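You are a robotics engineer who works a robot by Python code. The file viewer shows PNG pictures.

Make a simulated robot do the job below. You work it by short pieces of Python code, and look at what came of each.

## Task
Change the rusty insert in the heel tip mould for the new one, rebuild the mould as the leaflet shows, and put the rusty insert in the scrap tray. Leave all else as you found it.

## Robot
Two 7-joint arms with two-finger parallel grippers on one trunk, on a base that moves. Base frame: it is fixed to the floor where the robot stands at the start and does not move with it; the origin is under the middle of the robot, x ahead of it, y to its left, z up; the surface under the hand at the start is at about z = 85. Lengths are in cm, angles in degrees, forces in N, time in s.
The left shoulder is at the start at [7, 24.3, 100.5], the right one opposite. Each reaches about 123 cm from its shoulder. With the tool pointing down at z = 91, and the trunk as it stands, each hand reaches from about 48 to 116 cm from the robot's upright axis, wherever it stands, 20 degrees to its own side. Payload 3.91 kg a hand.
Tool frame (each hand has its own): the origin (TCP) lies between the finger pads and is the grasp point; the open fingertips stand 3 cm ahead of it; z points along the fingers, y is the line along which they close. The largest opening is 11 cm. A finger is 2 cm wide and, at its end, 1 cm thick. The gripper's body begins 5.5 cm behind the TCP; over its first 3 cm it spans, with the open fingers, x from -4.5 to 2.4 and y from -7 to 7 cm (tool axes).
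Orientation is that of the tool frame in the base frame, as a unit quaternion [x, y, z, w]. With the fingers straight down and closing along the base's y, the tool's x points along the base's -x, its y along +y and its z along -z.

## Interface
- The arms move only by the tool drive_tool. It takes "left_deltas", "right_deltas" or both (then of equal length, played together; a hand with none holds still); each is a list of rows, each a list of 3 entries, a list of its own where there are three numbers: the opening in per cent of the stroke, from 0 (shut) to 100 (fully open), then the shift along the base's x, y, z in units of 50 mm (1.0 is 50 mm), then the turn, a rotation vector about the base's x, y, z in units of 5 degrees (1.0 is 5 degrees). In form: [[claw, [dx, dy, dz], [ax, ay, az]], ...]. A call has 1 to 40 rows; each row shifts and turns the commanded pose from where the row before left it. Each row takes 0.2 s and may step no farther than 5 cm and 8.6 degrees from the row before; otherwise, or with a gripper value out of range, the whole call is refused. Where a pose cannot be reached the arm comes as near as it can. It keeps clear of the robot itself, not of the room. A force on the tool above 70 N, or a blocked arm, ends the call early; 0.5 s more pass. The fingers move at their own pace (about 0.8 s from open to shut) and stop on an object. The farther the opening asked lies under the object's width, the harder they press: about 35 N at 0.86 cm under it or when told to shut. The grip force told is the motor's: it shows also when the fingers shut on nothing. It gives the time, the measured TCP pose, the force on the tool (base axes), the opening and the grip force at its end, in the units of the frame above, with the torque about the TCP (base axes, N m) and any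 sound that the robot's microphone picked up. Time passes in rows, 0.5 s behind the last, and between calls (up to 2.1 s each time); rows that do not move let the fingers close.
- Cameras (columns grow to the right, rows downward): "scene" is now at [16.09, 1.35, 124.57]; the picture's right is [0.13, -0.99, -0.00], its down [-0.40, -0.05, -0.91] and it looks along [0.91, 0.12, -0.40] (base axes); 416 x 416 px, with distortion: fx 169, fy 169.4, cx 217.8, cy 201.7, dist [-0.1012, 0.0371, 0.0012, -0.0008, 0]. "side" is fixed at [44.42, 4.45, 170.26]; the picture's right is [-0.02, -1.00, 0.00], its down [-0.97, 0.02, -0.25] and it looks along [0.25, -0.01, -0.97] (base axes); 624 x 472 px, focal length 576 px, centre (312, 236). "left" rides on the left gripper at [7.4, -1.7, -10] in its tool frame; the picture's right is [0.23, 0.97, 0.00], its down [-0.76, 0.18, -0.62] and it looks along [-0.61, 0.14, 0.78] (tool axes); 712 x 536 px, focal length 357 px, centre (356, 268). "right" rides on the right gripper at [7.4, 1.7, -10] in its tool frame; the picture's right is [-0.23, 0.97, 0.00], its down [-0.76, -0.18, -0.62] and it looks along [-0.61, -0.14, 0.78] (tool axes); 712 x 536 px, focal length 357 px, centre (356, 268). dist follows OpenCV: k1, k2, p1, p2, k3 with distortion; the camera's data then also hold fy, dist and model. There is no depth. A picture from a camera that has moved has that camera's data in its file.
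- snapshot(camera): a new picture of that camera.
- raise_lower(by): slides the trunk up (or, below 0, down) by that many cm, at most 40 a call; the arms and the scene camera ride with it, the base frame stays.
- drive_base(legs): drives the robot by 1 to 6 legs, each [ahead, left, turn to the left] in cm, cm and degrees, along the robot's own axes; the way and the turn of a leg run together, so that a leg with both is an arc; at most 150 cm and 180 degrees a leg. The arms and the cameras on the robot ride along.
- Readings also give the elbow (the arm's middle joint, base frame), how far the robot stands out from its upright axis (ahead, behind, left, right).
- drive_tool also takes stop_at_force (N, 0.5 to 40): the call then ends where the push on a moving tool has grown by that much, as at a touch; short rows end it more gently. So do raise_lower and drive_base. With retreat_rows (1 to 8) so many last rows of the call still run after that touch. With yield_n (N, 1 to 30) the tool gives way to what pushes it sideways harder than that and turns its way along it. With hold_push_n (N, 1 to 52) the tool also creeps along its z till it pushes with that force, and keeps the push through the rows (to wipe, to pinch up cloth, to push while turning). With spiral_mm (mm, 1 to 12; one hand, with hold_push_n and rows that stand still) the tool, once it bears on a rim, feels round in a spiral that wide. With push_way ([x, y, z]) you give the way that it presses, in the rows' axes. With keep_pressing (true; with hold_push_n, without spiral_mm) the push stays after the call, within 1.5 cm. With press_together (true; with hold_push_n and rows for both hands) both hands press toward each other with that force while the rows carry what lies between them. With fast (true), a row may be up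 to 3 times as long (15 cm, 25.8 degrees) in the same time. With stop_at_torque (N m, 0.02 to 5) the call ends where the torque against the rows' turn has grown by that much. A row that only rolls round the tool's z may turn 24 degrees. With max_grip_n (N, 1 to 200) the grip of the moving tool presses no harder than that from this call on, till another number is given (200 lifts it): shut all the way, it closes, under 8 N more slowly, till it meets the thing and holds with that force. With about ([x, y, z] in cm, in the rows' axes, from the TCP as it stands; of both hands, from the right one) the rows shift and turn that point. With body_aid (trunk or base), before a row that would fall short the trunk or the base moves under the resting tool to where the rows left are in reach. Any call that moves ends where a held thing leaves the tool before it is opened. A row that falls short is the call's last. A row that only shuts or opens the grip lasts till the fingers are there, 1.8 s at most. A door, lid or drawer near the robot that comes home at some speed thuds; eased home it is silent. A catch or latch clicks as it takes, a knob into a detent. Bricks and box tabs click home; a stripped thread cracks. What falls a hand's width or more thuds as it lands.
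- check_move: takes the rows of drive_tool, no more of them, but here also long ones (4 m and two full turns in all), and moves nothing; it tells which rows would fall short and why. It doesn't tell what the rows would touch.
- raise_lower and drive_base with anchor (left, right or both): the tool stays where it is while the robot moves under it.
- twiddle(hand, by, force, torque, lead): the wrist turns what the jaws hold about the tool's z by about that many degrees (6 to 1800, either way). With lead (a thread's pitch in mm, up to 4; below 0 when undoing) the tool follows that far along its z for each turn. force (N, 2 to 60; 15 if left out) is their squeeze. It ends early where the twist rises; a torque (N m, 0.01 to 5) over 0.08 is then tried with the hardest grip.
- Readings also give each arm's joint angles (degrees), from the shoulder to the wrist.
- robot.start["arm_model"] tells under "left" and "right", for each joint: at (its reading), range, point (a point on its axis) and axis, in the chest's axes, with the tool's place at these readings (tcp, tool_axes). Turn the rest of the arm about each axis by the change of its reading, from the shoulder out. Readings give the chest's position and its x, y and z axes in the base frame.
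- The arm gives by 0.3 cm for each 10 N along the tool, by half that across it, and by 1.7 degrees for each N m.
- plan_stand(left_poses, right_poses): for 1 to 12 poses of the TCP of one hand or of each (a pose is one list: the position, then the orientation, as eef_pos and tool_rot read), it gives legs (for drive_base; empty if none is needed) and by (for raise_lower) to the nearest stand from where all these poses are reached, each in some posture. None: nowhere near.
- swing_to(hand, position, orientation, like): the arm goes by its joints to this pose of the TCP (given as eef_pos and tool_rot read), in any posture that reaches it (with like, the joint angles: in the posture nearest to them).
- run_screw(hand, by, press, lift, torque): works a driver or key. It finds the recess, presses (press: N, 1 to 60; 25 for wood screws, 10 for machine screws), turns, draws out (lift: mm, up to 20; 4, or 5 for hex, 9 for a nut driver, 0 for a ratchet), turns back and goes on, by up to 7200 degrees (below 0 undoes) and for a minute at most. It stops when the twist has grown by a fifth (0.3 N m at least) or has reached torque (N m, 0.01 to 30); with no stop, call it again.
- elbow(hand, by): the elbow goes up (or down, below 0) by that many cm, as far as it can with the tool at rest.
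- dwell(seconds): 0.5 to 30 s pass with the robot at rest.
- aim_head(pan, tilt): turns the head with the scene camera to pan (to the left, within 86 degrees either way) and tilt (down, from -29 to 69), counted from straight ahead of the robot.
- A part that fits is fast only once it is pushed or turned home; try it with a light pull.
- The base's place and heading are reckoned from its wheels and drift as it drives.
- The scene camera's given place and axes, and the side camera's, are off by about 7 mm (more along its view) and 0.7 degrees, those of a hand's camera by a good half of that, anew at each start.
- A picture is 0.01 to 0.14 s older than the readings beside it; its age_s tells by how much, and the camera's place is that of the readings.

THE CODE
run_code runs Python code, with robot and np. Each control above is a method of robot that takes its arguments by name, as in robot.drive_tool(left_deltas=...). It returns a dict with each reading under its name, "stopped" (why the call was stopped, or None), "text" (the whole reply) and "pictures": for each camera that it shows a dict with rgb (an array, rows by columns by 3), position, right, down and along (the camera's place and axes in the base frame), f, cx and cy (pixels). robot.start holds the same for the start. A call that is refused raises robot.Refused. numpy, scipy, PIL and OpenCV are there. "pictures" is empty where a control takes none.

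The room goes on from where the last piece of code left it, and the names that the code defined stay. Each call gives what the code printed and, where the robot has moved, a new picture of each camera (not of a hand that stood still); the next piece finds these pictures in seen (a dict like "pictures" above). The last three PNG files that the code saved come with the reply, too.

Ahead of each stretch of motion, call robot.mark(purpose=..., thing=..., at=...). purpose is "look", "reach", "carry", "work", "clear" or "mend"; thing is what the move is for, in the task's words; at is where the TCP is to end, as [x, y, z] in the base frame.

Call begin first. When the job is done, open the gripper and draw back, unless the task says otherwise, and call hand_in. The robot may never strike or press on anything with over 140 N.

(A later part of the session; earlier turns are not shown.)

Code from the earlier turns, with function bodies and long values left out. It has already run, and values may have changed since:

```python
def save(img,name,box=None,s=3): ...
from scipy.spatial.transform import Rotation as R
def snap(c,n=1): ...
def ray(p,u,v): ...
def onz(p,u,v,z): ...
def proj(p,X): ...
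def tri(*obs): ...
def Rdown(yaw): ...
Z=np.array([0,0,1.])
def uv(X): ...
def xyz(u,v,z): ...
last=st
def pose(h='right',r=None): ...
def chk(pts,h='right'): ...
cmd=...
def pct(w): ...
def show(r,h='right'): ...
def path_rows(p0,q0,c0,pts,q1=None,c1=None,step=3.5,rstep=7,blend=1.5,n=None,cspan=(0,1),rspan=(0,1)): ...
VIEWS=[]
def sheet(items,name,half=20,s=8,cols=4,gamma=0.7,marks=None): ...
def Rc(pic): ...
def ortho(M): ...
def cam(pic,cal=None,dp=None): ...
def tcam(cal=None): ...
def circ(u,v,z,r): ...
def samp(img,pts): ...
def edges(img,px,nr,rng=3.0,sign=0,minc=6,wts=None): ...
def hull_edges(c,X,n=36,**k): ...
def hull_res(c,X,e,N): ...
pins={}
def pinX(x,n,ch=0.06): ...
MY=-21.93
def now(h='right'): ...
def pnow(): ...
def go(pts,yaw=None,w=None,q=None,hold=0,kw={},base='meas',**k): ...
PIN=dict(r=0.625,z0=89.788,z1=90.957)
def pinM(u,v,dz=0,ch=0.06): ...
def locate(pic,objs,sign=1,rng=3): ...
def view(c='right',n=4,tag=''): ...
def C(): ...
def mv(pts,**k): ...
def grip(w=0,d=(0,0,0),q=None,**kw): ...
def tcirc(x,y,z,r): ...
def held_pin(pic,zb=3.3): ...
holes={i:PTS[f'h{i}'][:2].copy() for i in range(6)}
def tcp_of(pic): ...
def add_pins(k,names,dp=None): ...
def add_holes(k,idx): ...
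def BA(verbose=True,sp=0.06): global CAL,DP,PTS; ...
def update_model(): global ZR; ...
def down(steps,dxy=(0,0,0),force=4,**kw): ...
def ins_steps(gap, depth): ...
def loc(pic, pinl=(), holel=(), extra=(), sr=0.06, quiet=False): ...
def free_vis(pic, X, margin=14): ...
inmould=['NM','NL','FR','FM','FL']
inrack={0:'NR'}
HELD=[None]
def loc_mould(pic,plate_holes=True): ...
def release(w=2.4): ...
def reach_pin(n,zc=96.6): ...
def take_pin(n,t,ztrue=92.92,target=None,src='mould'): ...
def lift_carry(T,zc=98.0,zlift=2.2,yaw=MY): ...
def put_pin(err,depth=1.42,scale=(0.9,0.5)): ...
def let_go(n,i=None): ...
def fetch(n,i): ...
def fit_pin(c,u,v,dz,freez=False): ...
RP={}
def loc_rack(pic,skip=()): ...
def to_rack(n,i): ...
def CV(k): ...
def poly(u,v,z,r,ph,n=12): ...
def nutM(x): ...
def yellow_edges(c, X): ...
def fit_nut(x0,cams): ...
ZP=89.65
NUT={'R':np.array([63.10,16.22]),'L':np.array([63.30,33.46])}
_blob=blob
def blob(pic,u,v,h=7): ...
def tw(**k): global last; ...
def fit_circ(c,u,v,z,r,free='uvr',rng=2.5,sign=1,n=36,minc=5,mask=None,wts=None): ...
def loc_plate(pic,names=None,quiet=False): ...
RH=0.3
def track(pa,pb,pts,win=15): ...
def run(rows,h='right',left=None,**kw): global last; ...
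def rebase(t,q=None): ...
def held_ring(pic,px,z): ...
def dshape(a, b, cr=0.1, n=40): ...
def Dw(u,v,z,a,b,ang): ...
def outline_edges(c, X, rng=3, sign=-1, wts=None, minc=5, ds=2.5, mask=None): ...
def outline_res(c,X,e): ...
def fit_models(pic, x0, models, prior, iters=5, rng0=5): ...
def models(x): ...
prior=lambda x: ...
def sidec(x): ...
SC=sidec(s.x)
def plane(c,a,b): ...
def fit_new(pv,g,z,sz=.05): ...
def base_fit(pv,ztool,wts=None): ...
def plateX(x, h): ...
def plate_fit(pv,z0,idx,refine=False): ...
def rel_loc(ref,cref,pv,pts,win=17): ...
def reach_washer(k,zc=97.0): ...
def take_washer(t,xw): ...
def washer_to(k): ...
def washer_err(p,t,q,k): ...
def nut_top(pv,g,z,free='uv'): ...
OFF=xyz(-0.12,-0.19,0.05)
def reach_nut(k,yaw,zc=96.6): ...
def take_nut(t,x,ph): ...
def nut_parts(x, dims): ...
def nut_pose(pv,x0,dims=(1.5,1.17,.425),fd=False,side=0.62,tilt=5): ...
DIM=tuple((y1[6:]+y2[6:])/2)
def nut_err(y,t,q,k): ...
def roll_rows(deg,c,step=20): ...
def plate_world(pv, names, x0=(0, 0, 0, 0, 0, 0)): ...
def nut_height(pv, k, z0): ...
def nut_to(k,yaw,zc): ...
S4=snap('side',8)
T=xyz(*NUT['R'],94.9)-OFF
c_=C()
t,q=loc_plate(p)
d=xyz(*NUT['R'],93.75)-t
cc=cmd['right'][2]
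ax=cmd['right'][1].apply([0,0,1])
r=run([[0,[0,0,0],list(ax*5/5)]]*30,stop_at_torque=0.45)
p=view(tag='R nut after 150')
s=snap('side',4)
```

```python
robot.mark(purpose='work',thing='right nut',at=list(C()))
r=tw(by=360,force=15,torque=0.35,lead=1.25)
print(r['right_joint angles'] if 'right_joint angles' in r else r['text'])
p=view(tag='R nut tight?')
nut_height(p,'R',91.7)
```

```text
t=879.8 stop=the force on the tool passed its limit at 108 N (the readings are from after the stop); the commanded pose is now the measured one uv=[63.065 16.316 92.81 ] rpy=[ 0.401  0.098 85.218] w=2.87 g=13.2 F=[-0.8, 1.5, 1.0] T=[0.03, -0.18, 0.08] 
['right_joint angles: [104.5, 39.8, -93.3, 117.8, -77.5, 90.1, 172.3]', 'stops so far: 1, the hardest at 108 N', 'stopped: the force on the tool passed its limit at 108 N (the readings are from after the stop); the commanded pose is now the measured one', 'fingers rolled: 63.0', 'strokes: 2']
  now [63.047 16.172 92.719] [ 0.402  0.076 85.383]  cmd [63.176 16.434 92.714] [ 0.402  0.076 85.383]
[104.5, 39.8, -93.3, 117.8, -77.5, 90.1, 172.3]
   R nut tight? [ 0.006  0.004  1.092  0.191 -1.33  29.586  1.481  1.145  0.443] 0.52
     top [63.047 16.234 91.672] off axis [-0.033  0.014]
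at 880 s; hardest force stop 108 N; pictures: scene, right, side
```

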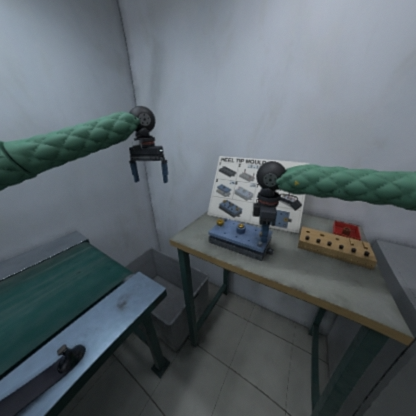

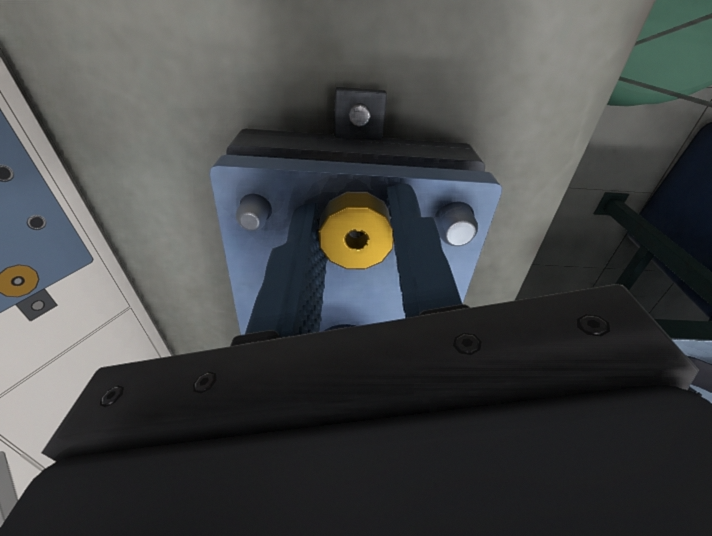

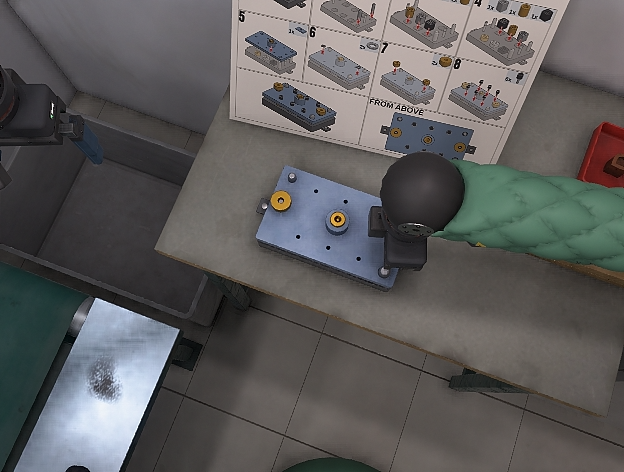

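```python
robot.mark(purpose='mend',thing='right nut',at=list(xyz(63.08,16.22,93.75)))
print(uv(C()), cmd['right'][2])
w=pct(3.8)
yaw0=85.38
qd=Rdown(yaw0-6)*R.identity()
rv=(Rdown(yaw0+5)*cmd['right'][1].inv()).as_rotvec(degrees=True)
T=xyz(63.2,16.38,93.70); d=T-C()
rows=[[w,[0,0,0],[0,0,0]],[w,list(d*.55/5),[0,0,0]],[w,list(d*.45/5),list(rv/5)]]
r=run(rows+roll_rows(-235,w,20),max_grip_n=200)
pnow(); print(r['right_joint angles'])
p=view(tag='R nut unwound')
X=nut_height(p,'R',91.7)
print('true',uv(p['true'][0]))
```

```text
[63.176 16.434 92.714] 0
t=883.8 stop=None uv=[63.13  16.287 93.67 ] rpy=[ -0.717   0.377 -34.553] w=3.76 g=0.0 F=[0.0, 1.1, 0.2] T=[0.0, -0.03, -0.01] 
  now [63.207 16.24  93.645] [ -0.519   0.318 -34.52 ]  cmd [63.2  16.38 93.7 ] [ -0.673   0.27  -34.62 ]
[93.3, 39.1, -79.3, 117.4, -81.7, 100.3, -66.2]
   R nut unwound [ 0.106  0.015  1.856 -0.446 -0.571 29.632  1.482  1.145  0.425] 0.23
     top [63.035 16.266 91.804] off axis [-0.045  0.046]
true [63.149 16.241 93.659]
at 884 s; pictures: scene, right, side
```

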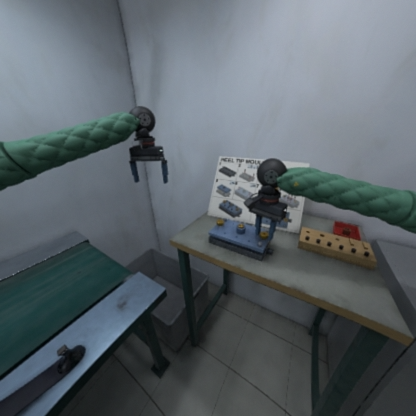

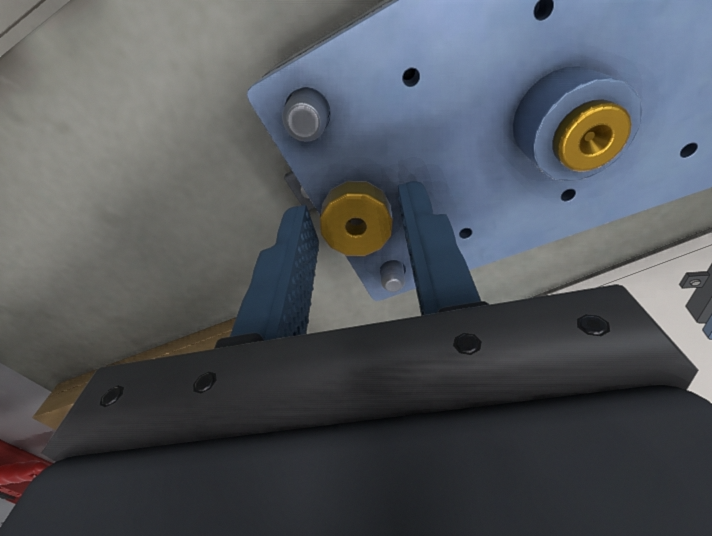

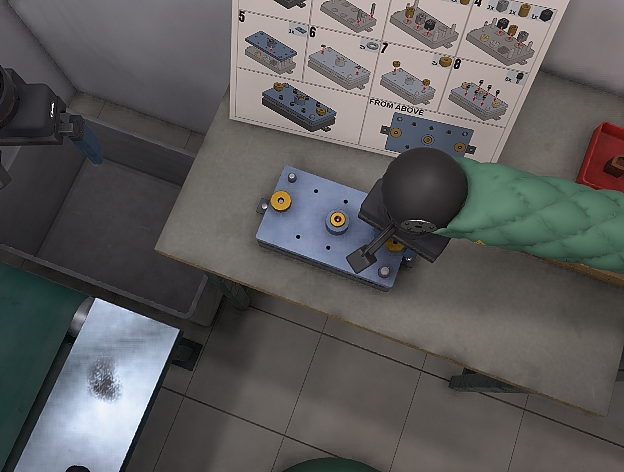

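```python
robot.mark(purpose='work',thing='right nut',at=list(xyz(63.08,16.22,93.7)))
t,q=p['true']
d=q.apply([0.10,0.015,0]); d[2]=0
r=grip(0,d=d,q=Rdown(-34.3))
pnow()
r=run(roll_rows(150,0,5),stop_at_torque=0.28)
pnow(); print(r['right_joint angles']); print(r['text'][-400:])
p=view(tag='R nut stroke')
X=nut_height(p,'R',91.7)
```

```text
t=884.4 stop=None uv=[63.086 16.206 93.7  ] rpy=[  0.471   0.027 -34.66 ] w=2.79 g=34.9 F=[-0.9, -1.3, 0.9] T=[0.02, 0.0, -0.03] 
  now [63.237 16.152 93.662] [  0.327  -0.086 -34.678]  cmd [63.106 16.417 93.7  ] [  0.    0.  -34.3]
t=885.7 stop=stopped in row 5 (right hand): the torque grew by the amount asked; the commanded pose is now the measured one uv=[63.031 16.238 93.7  ] rpy=[ -0.067  -0.147 -40.965] w=2.72 g=35.0 F=[-2.3, 0.5, -0.2] T=[-0.02, -0.04, -0.06] 
  now [63.114 16.204 93.719] [ -0.119  -0.123 -40.954]  cmd [63.106 16.417 93.7  ] [  0.     0.   -36.51]
[93.3, 39.1, -79.3, 117.7, -82.2, 100.1, -59.5]
down, up): [-45.3, 48.7]
robot x, y, heading: [-0.05, 0.1, -0.2]
stands out: [78.7, 27.0, 76.5, 63.8]
chest position: [0.91, 0.08, 100.81]
chest axes: [[1.0, 0.0001, -0.0091], [-0.0001, 1.0, -0.0016], [0.0091, 0.0016, 1.0]]
head pan, tilt: [7.6, 23.3]
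stops so far: 1, the hardest at 108 N
stopped in row 5 (right hand): the torque grew by the amount asked; the commanded pose is now the measured one
   R nut stroke [ 0.006  0.008  1.933 -0.626 -0.059 20.666  1.482  1.145  0.426] 0.34
     top [63.041 16.268 91.796] off axis [-0.039  0.048]
at 886 s; pictures: scene, right, side
```

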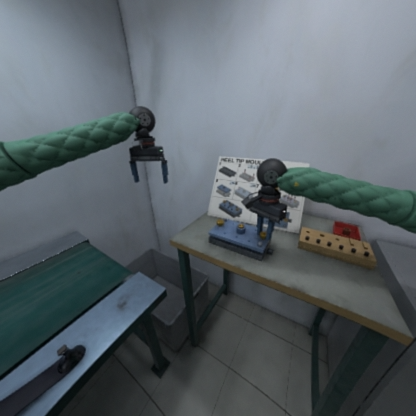

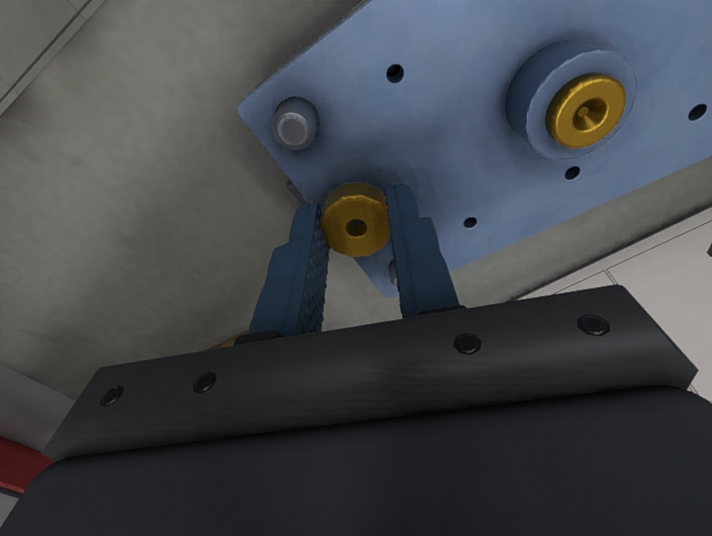

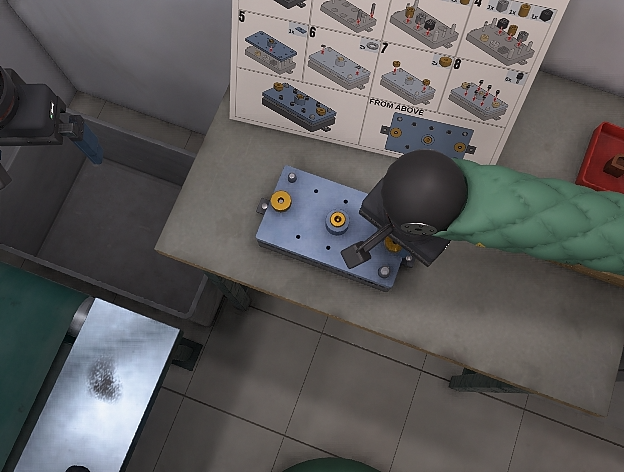

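```python
print(RP, inrack, holes, OFF)
for v in VIEWS:
    if 'true' in v and ('rack' in v['tag'] or 'pin' in v['tag'] or 'over' in v['tag'] or 'hole' in v['tag']):
        print(v['tag'], uv(v['true'][0]), uv(v['true'][0])-uv(v['cmd'][0]))
```

```text
{0: array([71.94 ,  2.255, -1.434]), 1: array([71.897, -1.424, -1.434]), 2: array([71.855, -4.94 , -1.434]), 3: array([71.818, -8.594, -1.434]), 4: array([ 71.777, -12.214,  -1.434]), 5: array([ 71.749, -15.776,  -1.435])} {0: 'NR', 1: 'NM', 2: 'NL', 3: 'FR', 4: 'FM', 5: 'FL'} {0: array([71.967,  2.231]), 1: array([71.931, -1.373]), 2: array([71.898, -4.978]), 3: array([71.857, -8.58 ]), 4: array([ 71.824, -12.187]), 5: array([ 71.782, -15.79 ])} [-0.181 -0.133  0.05 ]
over NM [59.622 24.913 93.954] [ 0.076 -0.075  0.094]
over h1 [71.869 -1.373 94.459] [-0.072 -0.109  0.137]
over NL [59.572 29.465 94.008] [-0.024 -0.118  0.148]
over h2 [71.787 -5.001 94.395] [-0.122 -0.133  0.073]
over FR [66.838 20.125 93.939] [-0.046 -0.181  0.079]
over h3 [71.785 -8.539 94.462] [-0.182 -0.069  0.14 ]
over FM [66.901 24.719 94.008] [-0.034 -0.188  0.148]
over h4 [ 71.725 -12.121  94.466] [-0.209 -0.044  0.144]
over FL [66.897 29.456 94.061] [-0.09  -0.051  0.201]
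over h5 [ 71.698 -15.763  94.42 ] [-0.194 -0.084  0.098]
over nutR [62.983 16.2   95.109] [-0.177 -0.13   0.199]
over nutL [63.235 33.521 95.015] [-0.095 -0.039  0.085]
over washR [62.965 16.304 94.543] [-0.175 -0.026  0.033]
over ribA [ 77.119 -12.474  92.813] [-0.261 -0.144  0.003]
over washL [63.203 33.293 94.554] [-0.127 -0.242  0.044]
over ribB [ 77.204 -16.357  92.839] [-0.236 -0.133  0.039]
over boss [63.127 24.781 95.09 ] [-0.163 -0.214 -0.03 ]
over washer R [ 77.155 -12.593  92.817] [-0.325 -0.339 -0.103]
washer over R [63.014 16.227 94.564] [-0.196 -0.173  0.044]
over washer L [ 77.209 -16.568  92.812] [-0.261 -0.291 -0.088]
washer over L [63.278 33.419 94.567] [-0.122 -0.186  0.047]
nut over R [63.007 16.26  95.755] [-0.163 -0.16   0.085]
nut over L [63.12  33.435 95.833] [-0.24  -0.19   0.063]
over nutR 2 [63.031 16.313 94.927] [-0.169 -0.097  0.077]
at 886 s; pictures: none, as the robot has not moved
```

```python
cmd['right'][1]=pose()[1]
def fetch_hover(i,w=2.4,zc=97.0,off=(-0.22,-0.17,0.05),**k):
    n=inrack[i]; G=xyz(RP[i][0],RP[i][1],91.5)
    robot.mark(purpose='reach',thing=f'pin {n}',at=list(G))
    T=G+Z*1.0-xyz(*off); c=C()
    r=mv([[c[0],c[1],zc+.4],[T[0],T[1],zc+.4],T],yaw=MY,w=w,blend=2.0,**k)
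    p=view(tag=f'fetch h{i}'); t,q=loc_rack(p)
    print('  pin under tcp by',RP[i][:2]-uv(t)[:2],'z',t[2]); return p,t,q
robot.mark(purpose='clear',thing='right nut',at=list(C()+Z*3))
release(3.8)
p,t,q=fetch_hover(5,cspan=(0.3,0.8),rspan=(0.15,0.8))
save(p['rgb'],'a.png',None,1)
```

```text
t=886.2 stop=None uv=[63.092 16.219 93.65 ] rpy=[ -0.215  -0.08  -40.857] w=3.8 g=0.1 F=[0.3, 0.5, 1.1] T=[0.01, 0.0, 0.02] {'left_mean force': [0.05, 0.39, -0.26], 'right_mean force': [-1.06, 0.44, 0.78]}
t=890.7 stop=None uv=[ 71.949 -15.646  92.41 ] rpy=[  0.09    0.135 -22.148] w=2.4 g=0.0 F=[1.2, 0.5, -0.4] T=[0.02, -0.03, -0.01] 
  now [ 72.08  -15.838  92.484] [  0.051   0.034 -22.091]  cmd [ 71.969 -15.606  92.45 ] [  0.     0.   -21.93]
  using 4 pins 0 holes
  seen tcp [ 71.938 -15.826  92.382] dp [-0.102 -0.05  -0.065 -0.006  0.003  0.017] true-cmd [-0.031 -0.219 -0.068] rms 0.43
  pin under tcp by [-0.189  0.049] z 92.38207272404578
at 891 s; pictures: scene, right, side, a.png
```

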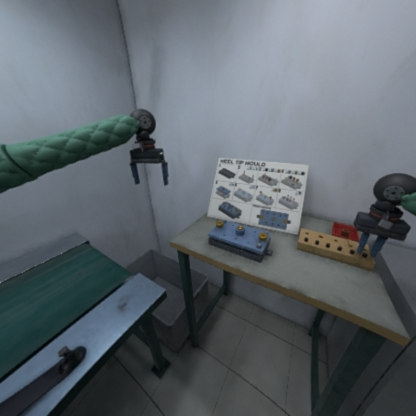

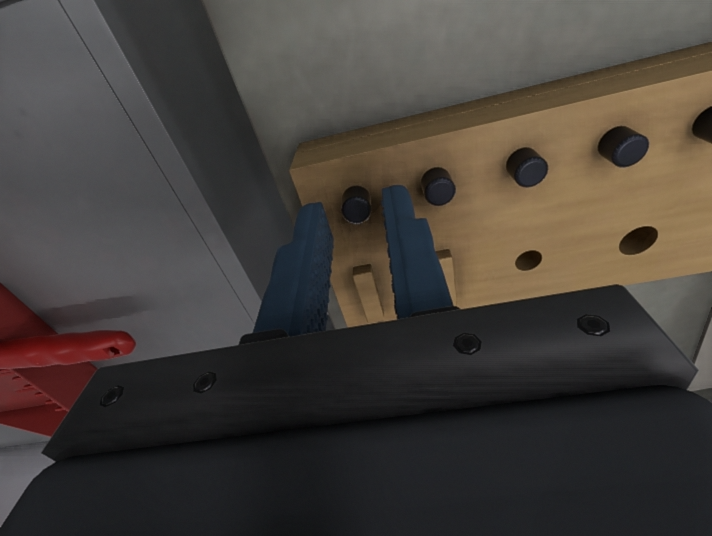

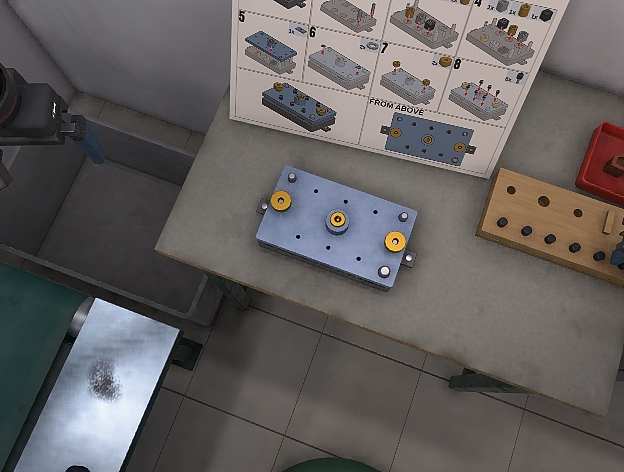

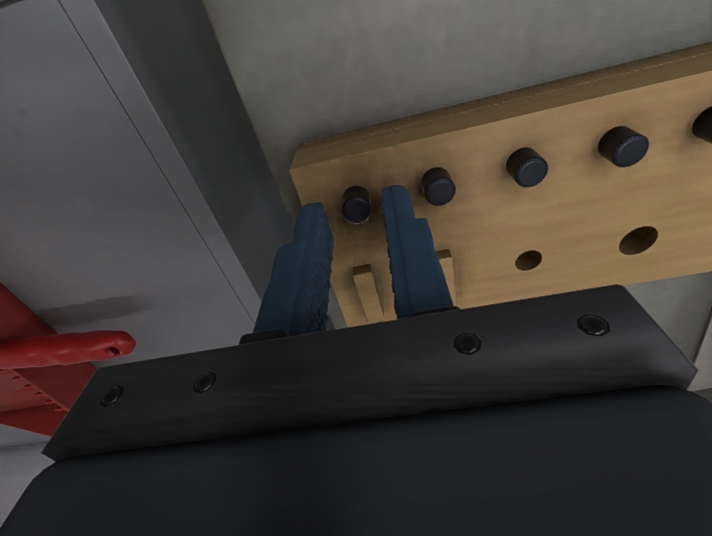

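```python
s=snap('side',6)
for n in pins:
    e=proj(SC,xyz(*pins[n],ZP)); print(n,_blob(s,*e,6)-e)
def bring(i,t,off=(-0.12,-0.17,0.08)):
    n=inrack[i]
    take_pin(n,t,ztrue=91.52,target=RP[i][:2]); del inrack[i]
    G=xyz(*pins[n],92.95)
    robot.mark(purpose='carry',thing=f'pin {n}',at=list(G))
    lift_carry(xyz(*pins[n],ZP+4.85+1.2)-xyz(*off))
    return look_hole(n)
def look_hole(n):
    p=view(tag=f'pin over {n}'); t,q=loc_plate(p)
    x=held_pin(p,3.31); tip=t+q.apply([x[0],x[1],x[2]+1.52])
    err=xyz(*pins[n],ZP)-tip; print('  err (u,v,z)',uv(err))
    c=cam(p,None,p['dp']); im=p['rgb'].copy()
    save(p['rgb'],'a.png',(266,130,446,280),5)
    print('  hole px',proj(c,xyz(*pins[n],ZP)),'tip px',proj(c,tip))
    return p,err
p,err=bring(5,t)
```

```text
NR [0.104 0.3  ]
NM [-0.051  0.299]
NL [-0.102  0.262]
FR [ 0.101 -0.183]
FL [-0.1  -0.03]
FM [0.201 0.066]
t=892.3 stop=None uv=[ 71.75  -15.713  91.58 ] rpy=[  0.048   0.359 -21.676] w=1.17 g=20.8 F=[0.1, 1.0, 0.0] T=[0.02, 0.0, 0.0] 
t=893.7 stop=None uv=[ 71.856 -15.683  93.69 ] rpy=[  0.048   0.359 -21.676] w=1.17 g=21.0 F=[0.3, -0.7, -0.1] T=[0.02, -0.03, -0.01] 
  now [ 71.881 -15.823  93.731] [  0.125   0.271 -21.638]  cmd [ 71.816 -15.569  93.741] [  0.     0.   -21.93]
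t=899.0 stop=None uv=[67.079 29.285 95.53 ] rpy=[  0.022  -0.113 -21.788] w=1.17 g=21.2 F=[0.2, 0.4, 0.3] T=[-0.02, 0.0, -0.02] 
  now [67.166 29.163 95.549] [  0.111  -0.092 -21.814]  cmd [67.047 29.567 95.62 ] [  0.     0.   -21.93]
  using holes ['NR', 'NM', 'FR', 'FM'] 0 pins
  seen tcp [67.152 29.308 95.567] dp [ 0.058  0.068  0.028 -0.007  0.011  0.016] true-cmd [ 0.106 -0.259 -0.053] rms 0.39
  held pin (tool x,y,z of head base) [-0.049 -0.017  3.342] 34 0.1387910963449003
  err (u,v,z) [-0.282  0.098 -1.055]
  hole px [356.587 180.677] tip px [356.103 196.175]
at 899 s; pictures: scene, right, side, a.png
```

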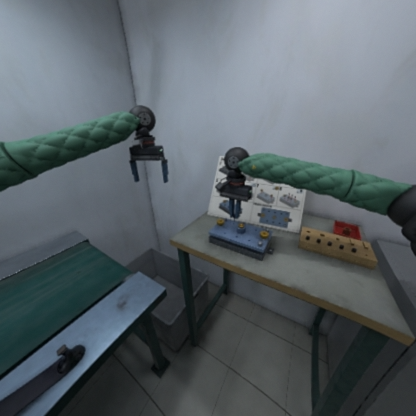

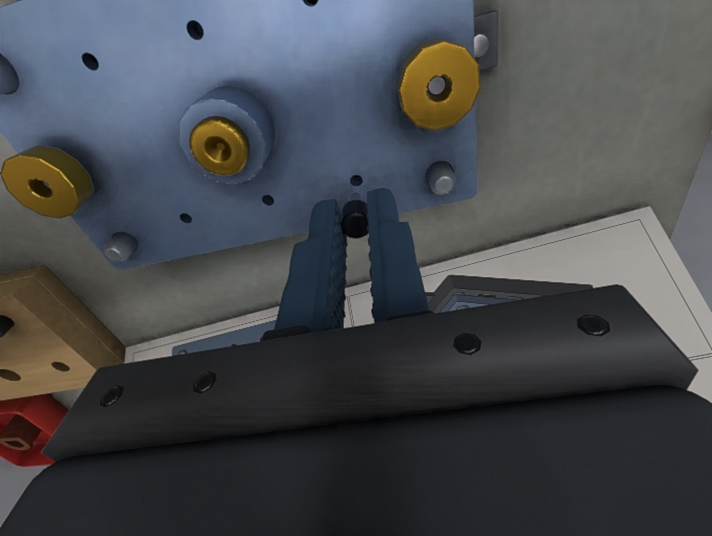

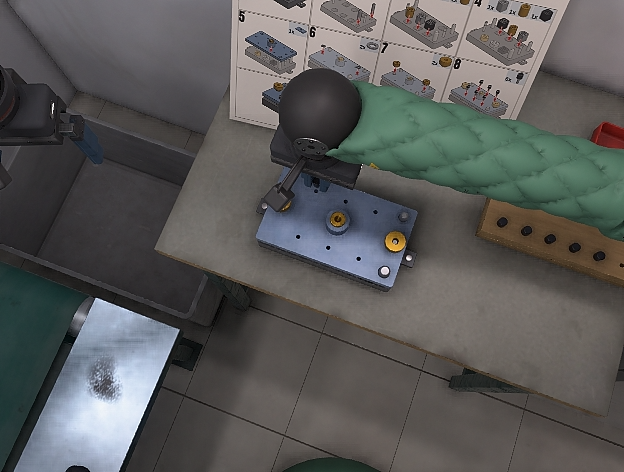

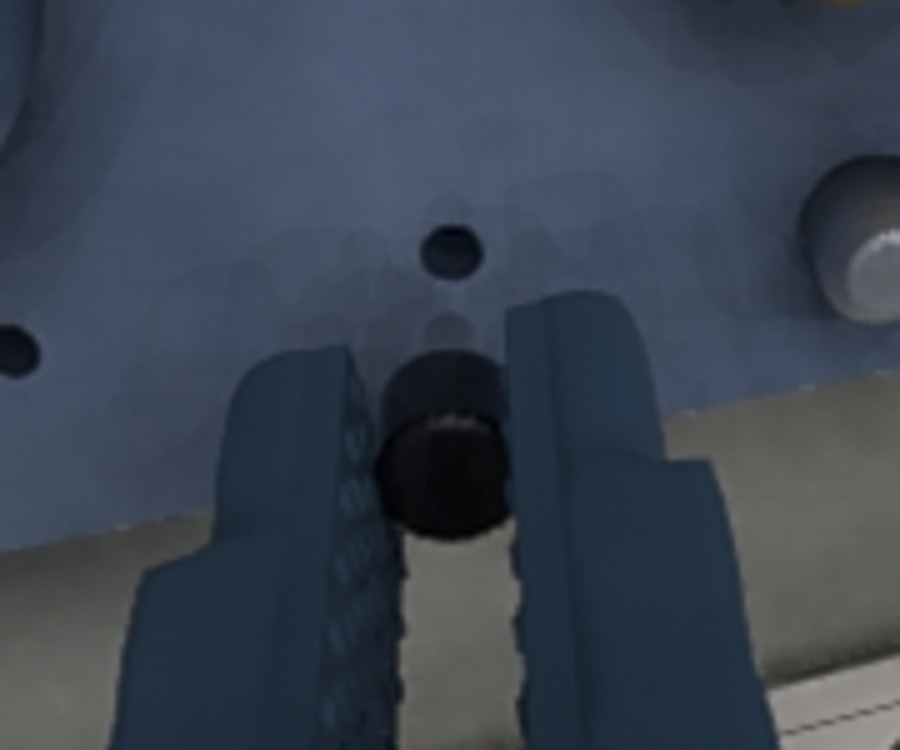

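```python
e=uv(err)
r=down([0.3,0.3],dxy=xyz(e[0]*.9,e[1]*.9,0))
p,err=look_hole('FL')
```

```text
t=899.8 stop=None uv=[66.801 29.584 95.09 ] rpy=[  0.022  -0.113 -21.788] w=1.17 g=21.4 F=[0.0, -0.1, 0.4] T=[0.0, 0.05, 0.0] 
  now [66.924 29.378 94.988] [  0.054   0.    -21.799]  cmd [66.793 29.655 95.02 ] [  0.     0.   -21.93]
  using holes ['NR', 'NM', 'FR', 'FM'] 0 pins
  seen tcp [66.868 29.474 94.975] dp [ 0.003 -0.008 -0.064 -0.007 -0.004 -0.002] true-cmd [ 0.075 -0.181 -0.045] rms 0.37
  held pin (tool x,y,z of head base) [-0.065 -0.024  3.369] 34 0.16372087395055307
  err (u,v,z) [-0.007 -0.057 -0.436]
  hole px [354.837 192.184] tip px [356.041 196.241]
at 900 s; pictures: scene, right, side, a.png
```

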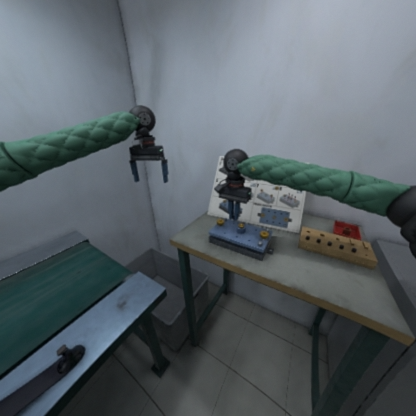

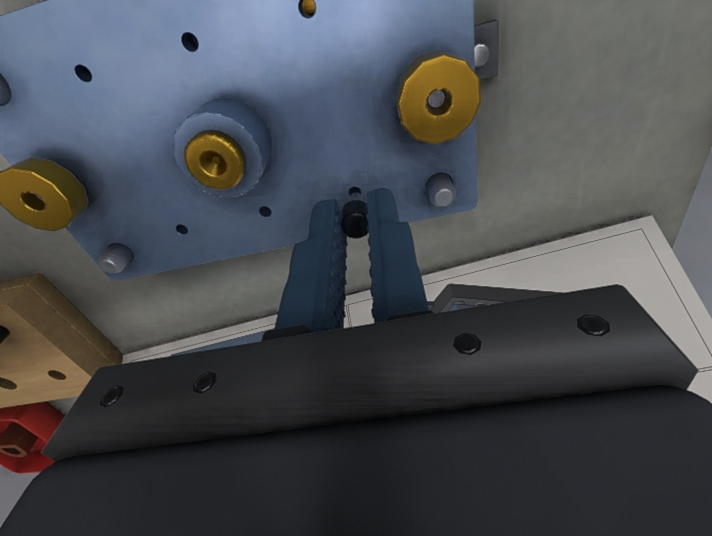

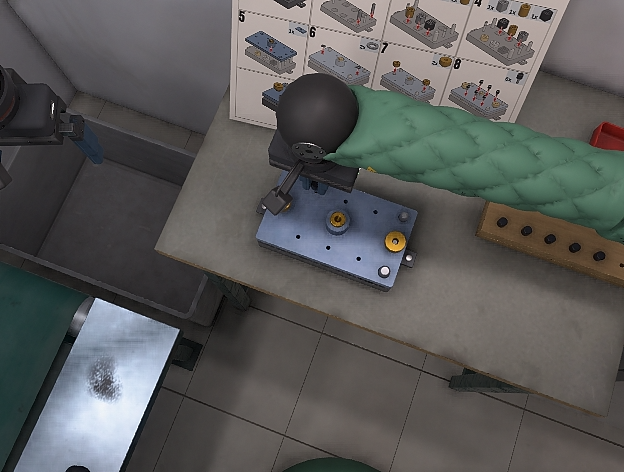

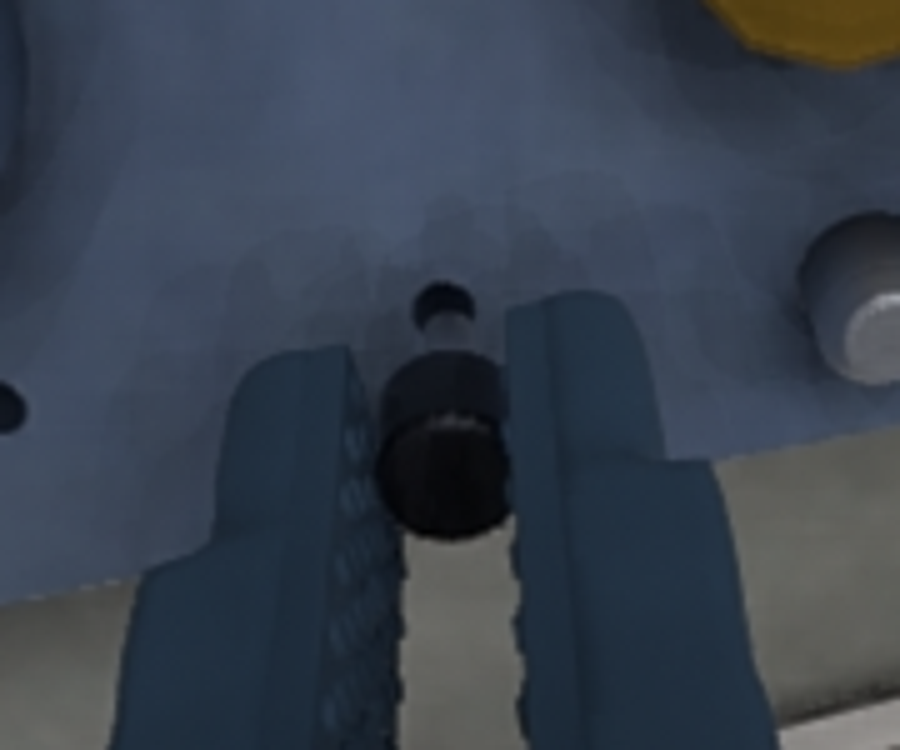

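```python
r=put_pin(err,depth=1.42,scale=(0.85,0.7))
p=view(tag='FL in'); t,q=loc_plate(p); x=held_pin(p,3.35); b=t+q.apply(x); print('head base',uv(b),'hole',pins['FL'])
save(p['rgb'],'a.png',(266,130,446,280),5)
```

```text
t=901.8 stop=None uv=[66.978 29.352 93.23 ] rpy=[  0.022  -0.113 -21.788] w=1.17 g=20.8 F=[0.0, 0.3, -0.8] T=[-0.01, -0.01, -0.03] 
  now [66.893 29.426 93.212] [  0.032  -0.099 -21.746]  cmd [66.787 29.615 93.164] [  0.     0.   -21.93]
  using holes ['NR', 'NM', 'FR', 'FM'] 0 pins
  seen tcp [66.877 29.365 93.155] dp [-0.063 -0.001 -0.066 -0.002 -0.001 -0.01 ] true-cmd [ 0.09  -0.25  -0.009] rms 0.43
  held pin (tool x,y,z of head base) [-0.11  -0.048  3.463] 34 0.298570014462853
head base [66.992 29.318 89.692] hole [66.927 29.397]
at 902 s; pictures: scene, right, side, a.png
```

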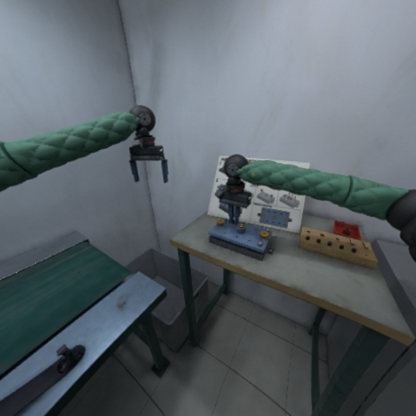

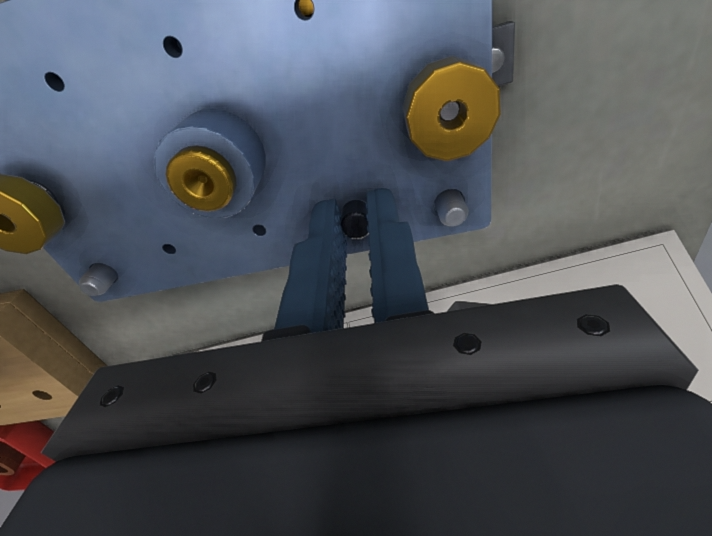

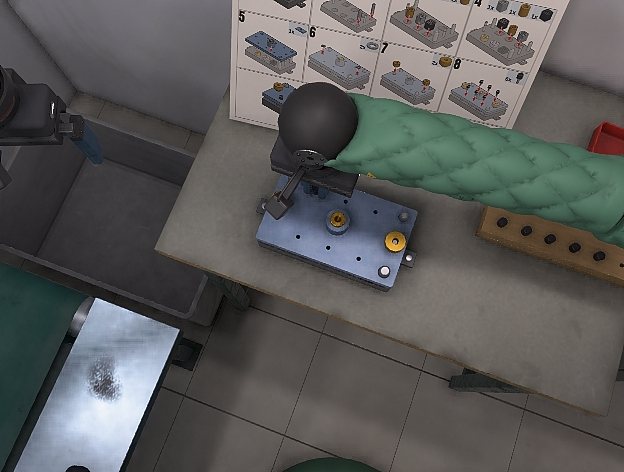

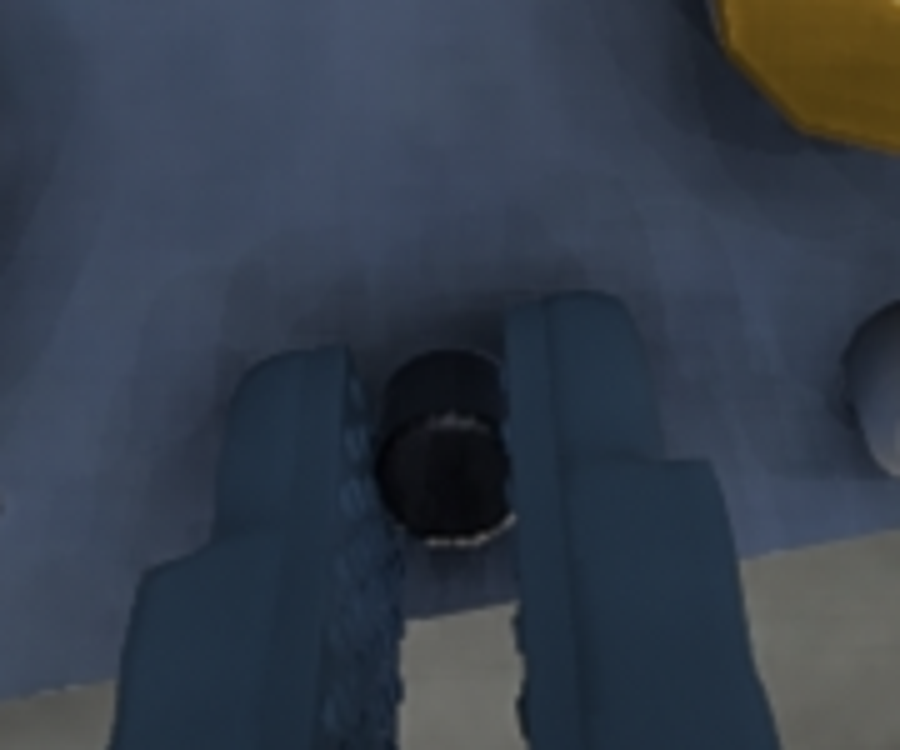

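```python
let_go('FL')
p=view(tag='FL released'); t,q=loc_plate(p,names=['NR','NM','NL','FR','FM']); c=cam(p,None,p['dp'])
print(PIN)
print(fit_pin(c,*pins['FL'],0), pins['FL'])
save(p['rgb'],'a.png',(266,130,446,280),5)
```

```text
t=902.4 stop=None uv=[66.868 29.385 93.1  ] rpy=[  0.      0.    -21.788] w=2.38 g=0.0 F=[0.2, 0.0, 0.4] T=[0.01, 0.01, -0.02] {'left_mean force': [-0.13, 0.08, -0.25], 'right_mean force': [0.38, -0.1, -0.21]}
  using holes ['NR', 'NM', 'NL', 'FR', 'FM'] 0 pins
  seen tcp [66.902 29.357 93.107] dp [ 0.026 -0.057  0.048 -0.012 -0.008 -0.006] true-cmd [ 0.115 -0.258 -0.057] rms 0.62
{'r': 0.629, 'z0': np.float64(89.61643175263602), 'z1': np.float64(90.792431752636)}
[66.906 29.351 -0.   ] [66.927 29.397]
at 902 s; pictures: scene, right, side, a.png
```

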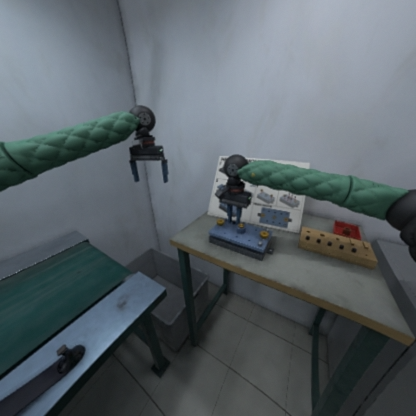

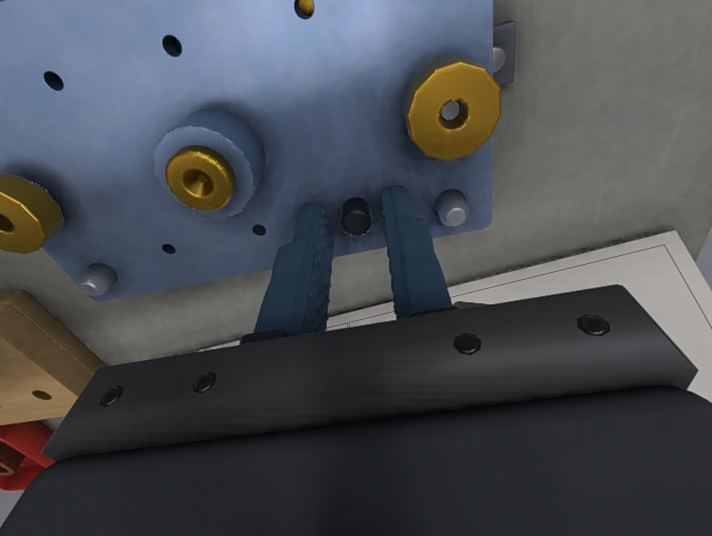

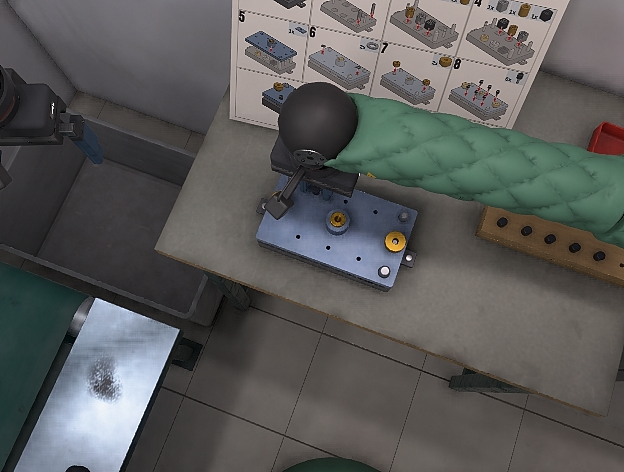

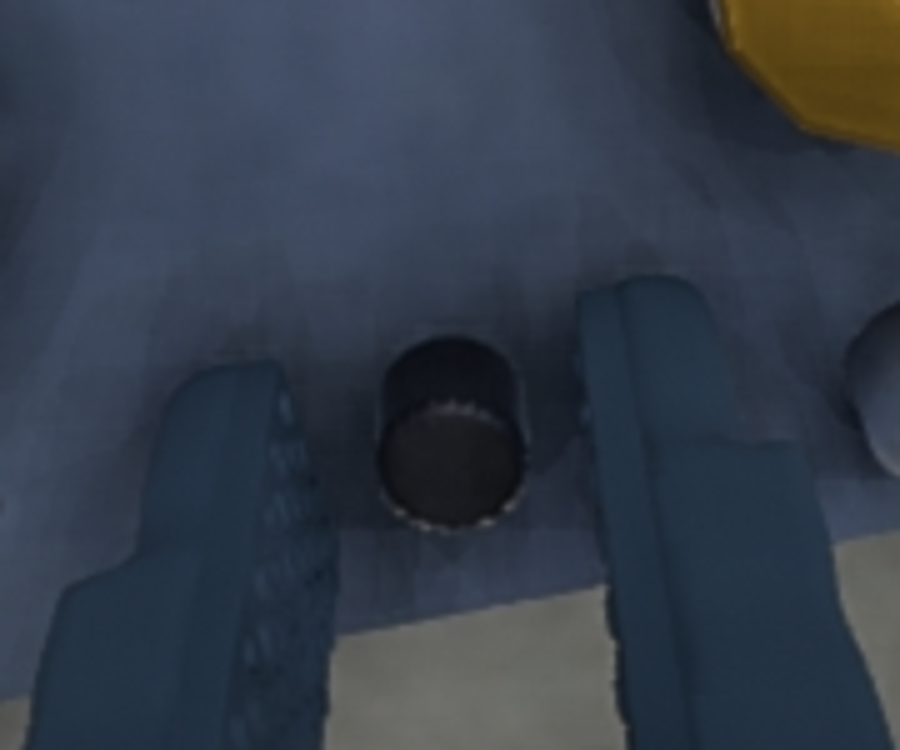

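```python
inmould.append('FL'); SEAT={'FL':np.array([66.906,29.351])}
OFF=xyz(0.03,-0.22,-0.03)
def loc_plate(pic,names=None,quiet=False):
    names=[n for n in pins if n not in inmould and n!=HELD[0] and free_vis(pic,xyz(*pins[n],ZP),15)] if names is None else names
    pl=[(*SEAT[n],0) for n in inmould if free_vis(pic,xyz(*pins[n],90.2))]
    if not quiet: print('  using holes',names,len(pl),'pins')
    return loc(pic,pl,extra=[circ(*pins[n],ZP,RH) for n in names],sr=0.03,quiet=quiet)
def bring(i,t,off=(0.09,-0.23,-0.04),gap=0.75):
    n=inrack[i]
    take_pin(n,t,ztrue=91.52,target=RP[i][:2]); del inrack[i]
    G=xyz(*pins[n],92.95)
    robot.mark(purpose='carry',thing=f'pin {n}',at=list(G))
    lift_carry(xyz(*pins[n],ZP+4.85+gap)-xyz(*off))
    return look_hole(n)
p,t,q=fetch_hover(4,off=(-0.05,-0.2,-0.04))
assert np.linalg.norm(RP[4][:2]-uv(t)[:2])<0.35
p,err=bring(4,t)
```

```text
t=907.4 stop=None uv=[ 71.836 -12.232  92.5  ] rpy=[  0.113   0.022 -21.788] w=2.38 g=0.1 F=[-0.1, -1.1, 0.8] T=[-0.04, 0.0, 0.03] 
  now [ 71.983 -12.243  92.427] [  0.017   0.016 -21.816]  cmd [ 71.827 -12.014  92.54 ] [  0.     0.   -21.93]
  using 4 pins 1 holes
  seen tcp [ 71.754 -12.295  92.477] dp [-0.166  0.003  0.013 -0.021  0.007  0.043] true-cmd [-0.073 -0.281 -0.063] rms 0.56
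  pin under tcp by [0.023 0.081] z 92.47667113680131
t=908.9 stop=None uv=[ 71.758 -12.144  91.4  ] rpy=[  0.091   0.134 -21.676] w=1.18 g=21.1 F=[-0.8, 0.6, -0.1] T=[0.06, -0.04, 0.0] 
t=910.2 stop=None uv=[ 71.783 -12.07   93.68 ] rpy=[ -0.022   0.113 -21.788] w=1.18 g=20.9 F=[0.5, 0.5, 0.8] T=[0.01, 0.0, 0.0] 
  now [ 71.741 -12.279  93.673] [  0.025   0.2   -21.809]  cmd [ 71.809 -11.958  93.77 ] [  0.     0.   -21.93]
t=914.9 stop=None uv=[67.022 24.826 95.34 ] rpy=[ -0.134   0.091 -21.788] w=1.18 g=21.2 F=[-0.6, -0.5, 0.3] T=[-0.02, 0.03, -0.02] 
  now [66.915 24.802 95.246] [ -0.021   0.112 -21.731]  cmd [66.785 25.027 95.29 ] [  0.     0.   -21.93]
  using holes ['NR', 'FR'] 1 pins
  seen tcp [66.977 24.785 95.262] dp [-0.003 -0.03  -0.031  0.003 -0.002 -0.003] true-cmd [ 0.192 -0.241 -0.028] rms 0.31
  held pin (tool x,y,z of head base) [-0.131 -0.032  3.309] 34 0.1706711649481421
  err (u,v,z) [-0.223  0.046 -0.783]
  hole px [355.994 186.354] tip px [356.19 198.1 ]
at 915 s; pictures: scene, right, side, a.png
```

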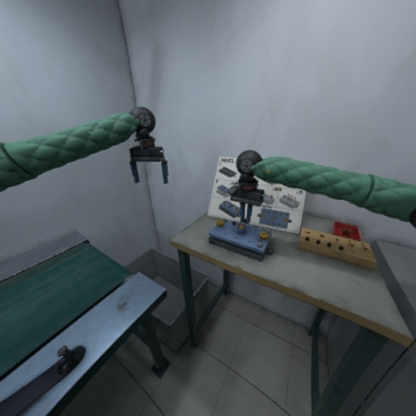

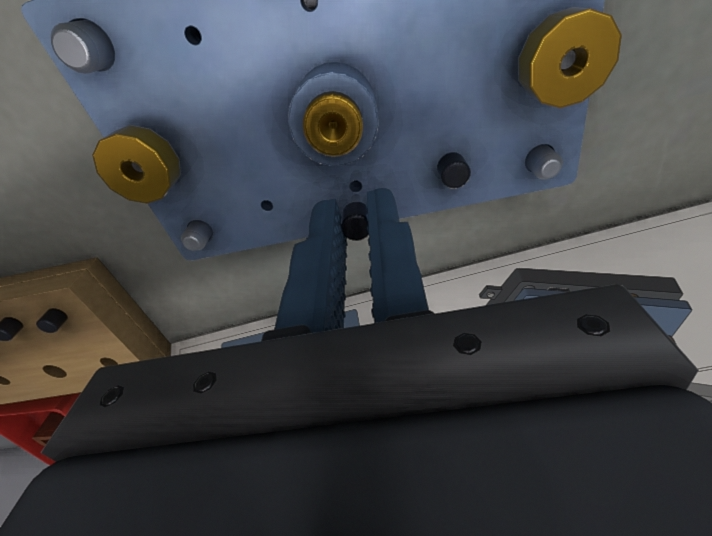

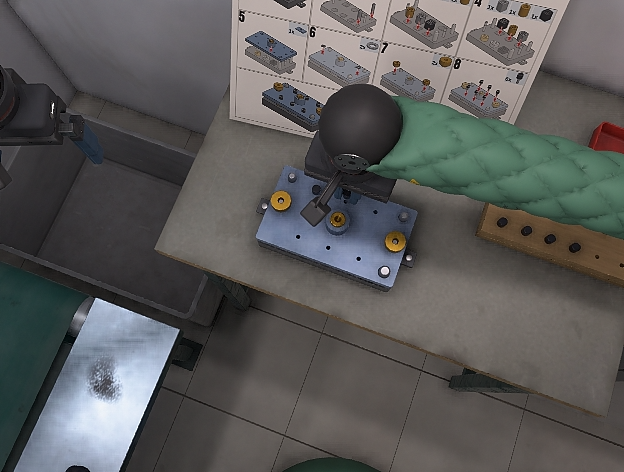

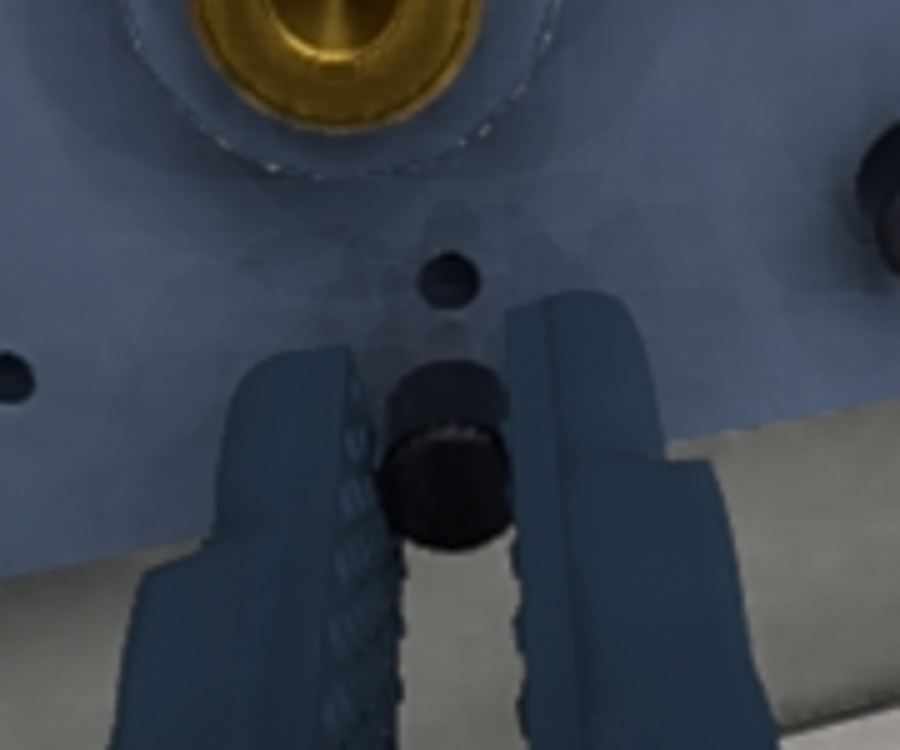

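```python
def insert(n,err):
    e=uv(err)
    if np.linalg.norm(e[:2])>0.11 and -e[2]>0.55:
        g=-e[2]-0.38
        down([g/2,g/2],dxy=xyz(e[0]*.9,e[1]*.7,0))
        p,err=look_hole(n); e=uv(err)
        assert np.linalg.norm(e[:2])<0.12
    r=put_pin(err,depth=1.45,scale=(0.85,0.7))
    p=view(tag=f'{n} in'); t,q=loc_plate(p); print('  TCP true',uv(t)); return t
def settle(n):
    let_go(n)
    p=view(tag=f'{n} released'); HELD[0]=n; t,q=loc_plate(p); HELD[0]=None; c=cam(p,None,p['dp'])
    x=fit_pin(c,*pins[n],0); print('  seated pin - hole',x[:2]-pins[n]); SEAT[n]=x[:2]; inmould.append(n)
    save(p['rgb'],'b.png',(266,130,446,280),5)
    return x[:2]-pins[n]
t=insert('FM',err)
assert t[2]<93.25
settle('FM')
```

```text
t=915.6 stop=None uv=[66.77  24.921 94.9  ] rpy=[  0.091   0.134 -21.788] w=1.18 g=20.7 F=[0.1, -0.1, -0.4] T=[0.0, -0.01, 0.03] 
  now [66.767 24.77  94.944] [  0.033   0.193 -21.73 ]  cmd [66.584 25.058 94.887] [  0.     0.   -21.93]
  using holes ['NR', 'FR'] 1 pins
  seen tcp [66.719 24.802 94.899] dp [-0.062 -0.023 -0.023 -0.001 -0.002 -0.001] true-cmd [ 0.135 -0.257  0.012] rms 0.29
  held pin (tool x,y,z of head base) [-0.143 -0.029  3.327] 34 0.17742428831758142
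  err (u,v,z) [ 0.029  0.022 -0.401]
  hole px [356.886 194.711] tip px [356.323 198.127]
t=917.6 stop=stopped in row 7 (right hand): the force on the tool changed by as much as was asked; the commanded pose now lies on the row's line, as far along as the tool got uv=[66.627 24.822 93.68 ] rpy=[  0.      0.    -21.788] w=1.18 g=20.3 F=[2.6, -0.7, -0.2] T=[-0.07, -0.06, 0.0] 
  now [66.787 24.772 93.608] [ -0.069  -0.045 -21.759]  cmd [66.609 25.074 93.678] [  0.     0.   -21.93]
Traceback (most recent call last):
  File "code106", line 16, in <module>
    t=insert('FM',err)
  File "code106", line 8, in insert
    r=put_pin(err,depth=1.45,scale=(0.85,0.7))
  File "code19", line 4, in put_pin
    assert not r['stopped'], 'stopped'
           ^^^^^^^^^^^^^^^^
AssertionError: stopped
at 918 s; pictures: scene, right, side, a.png
```

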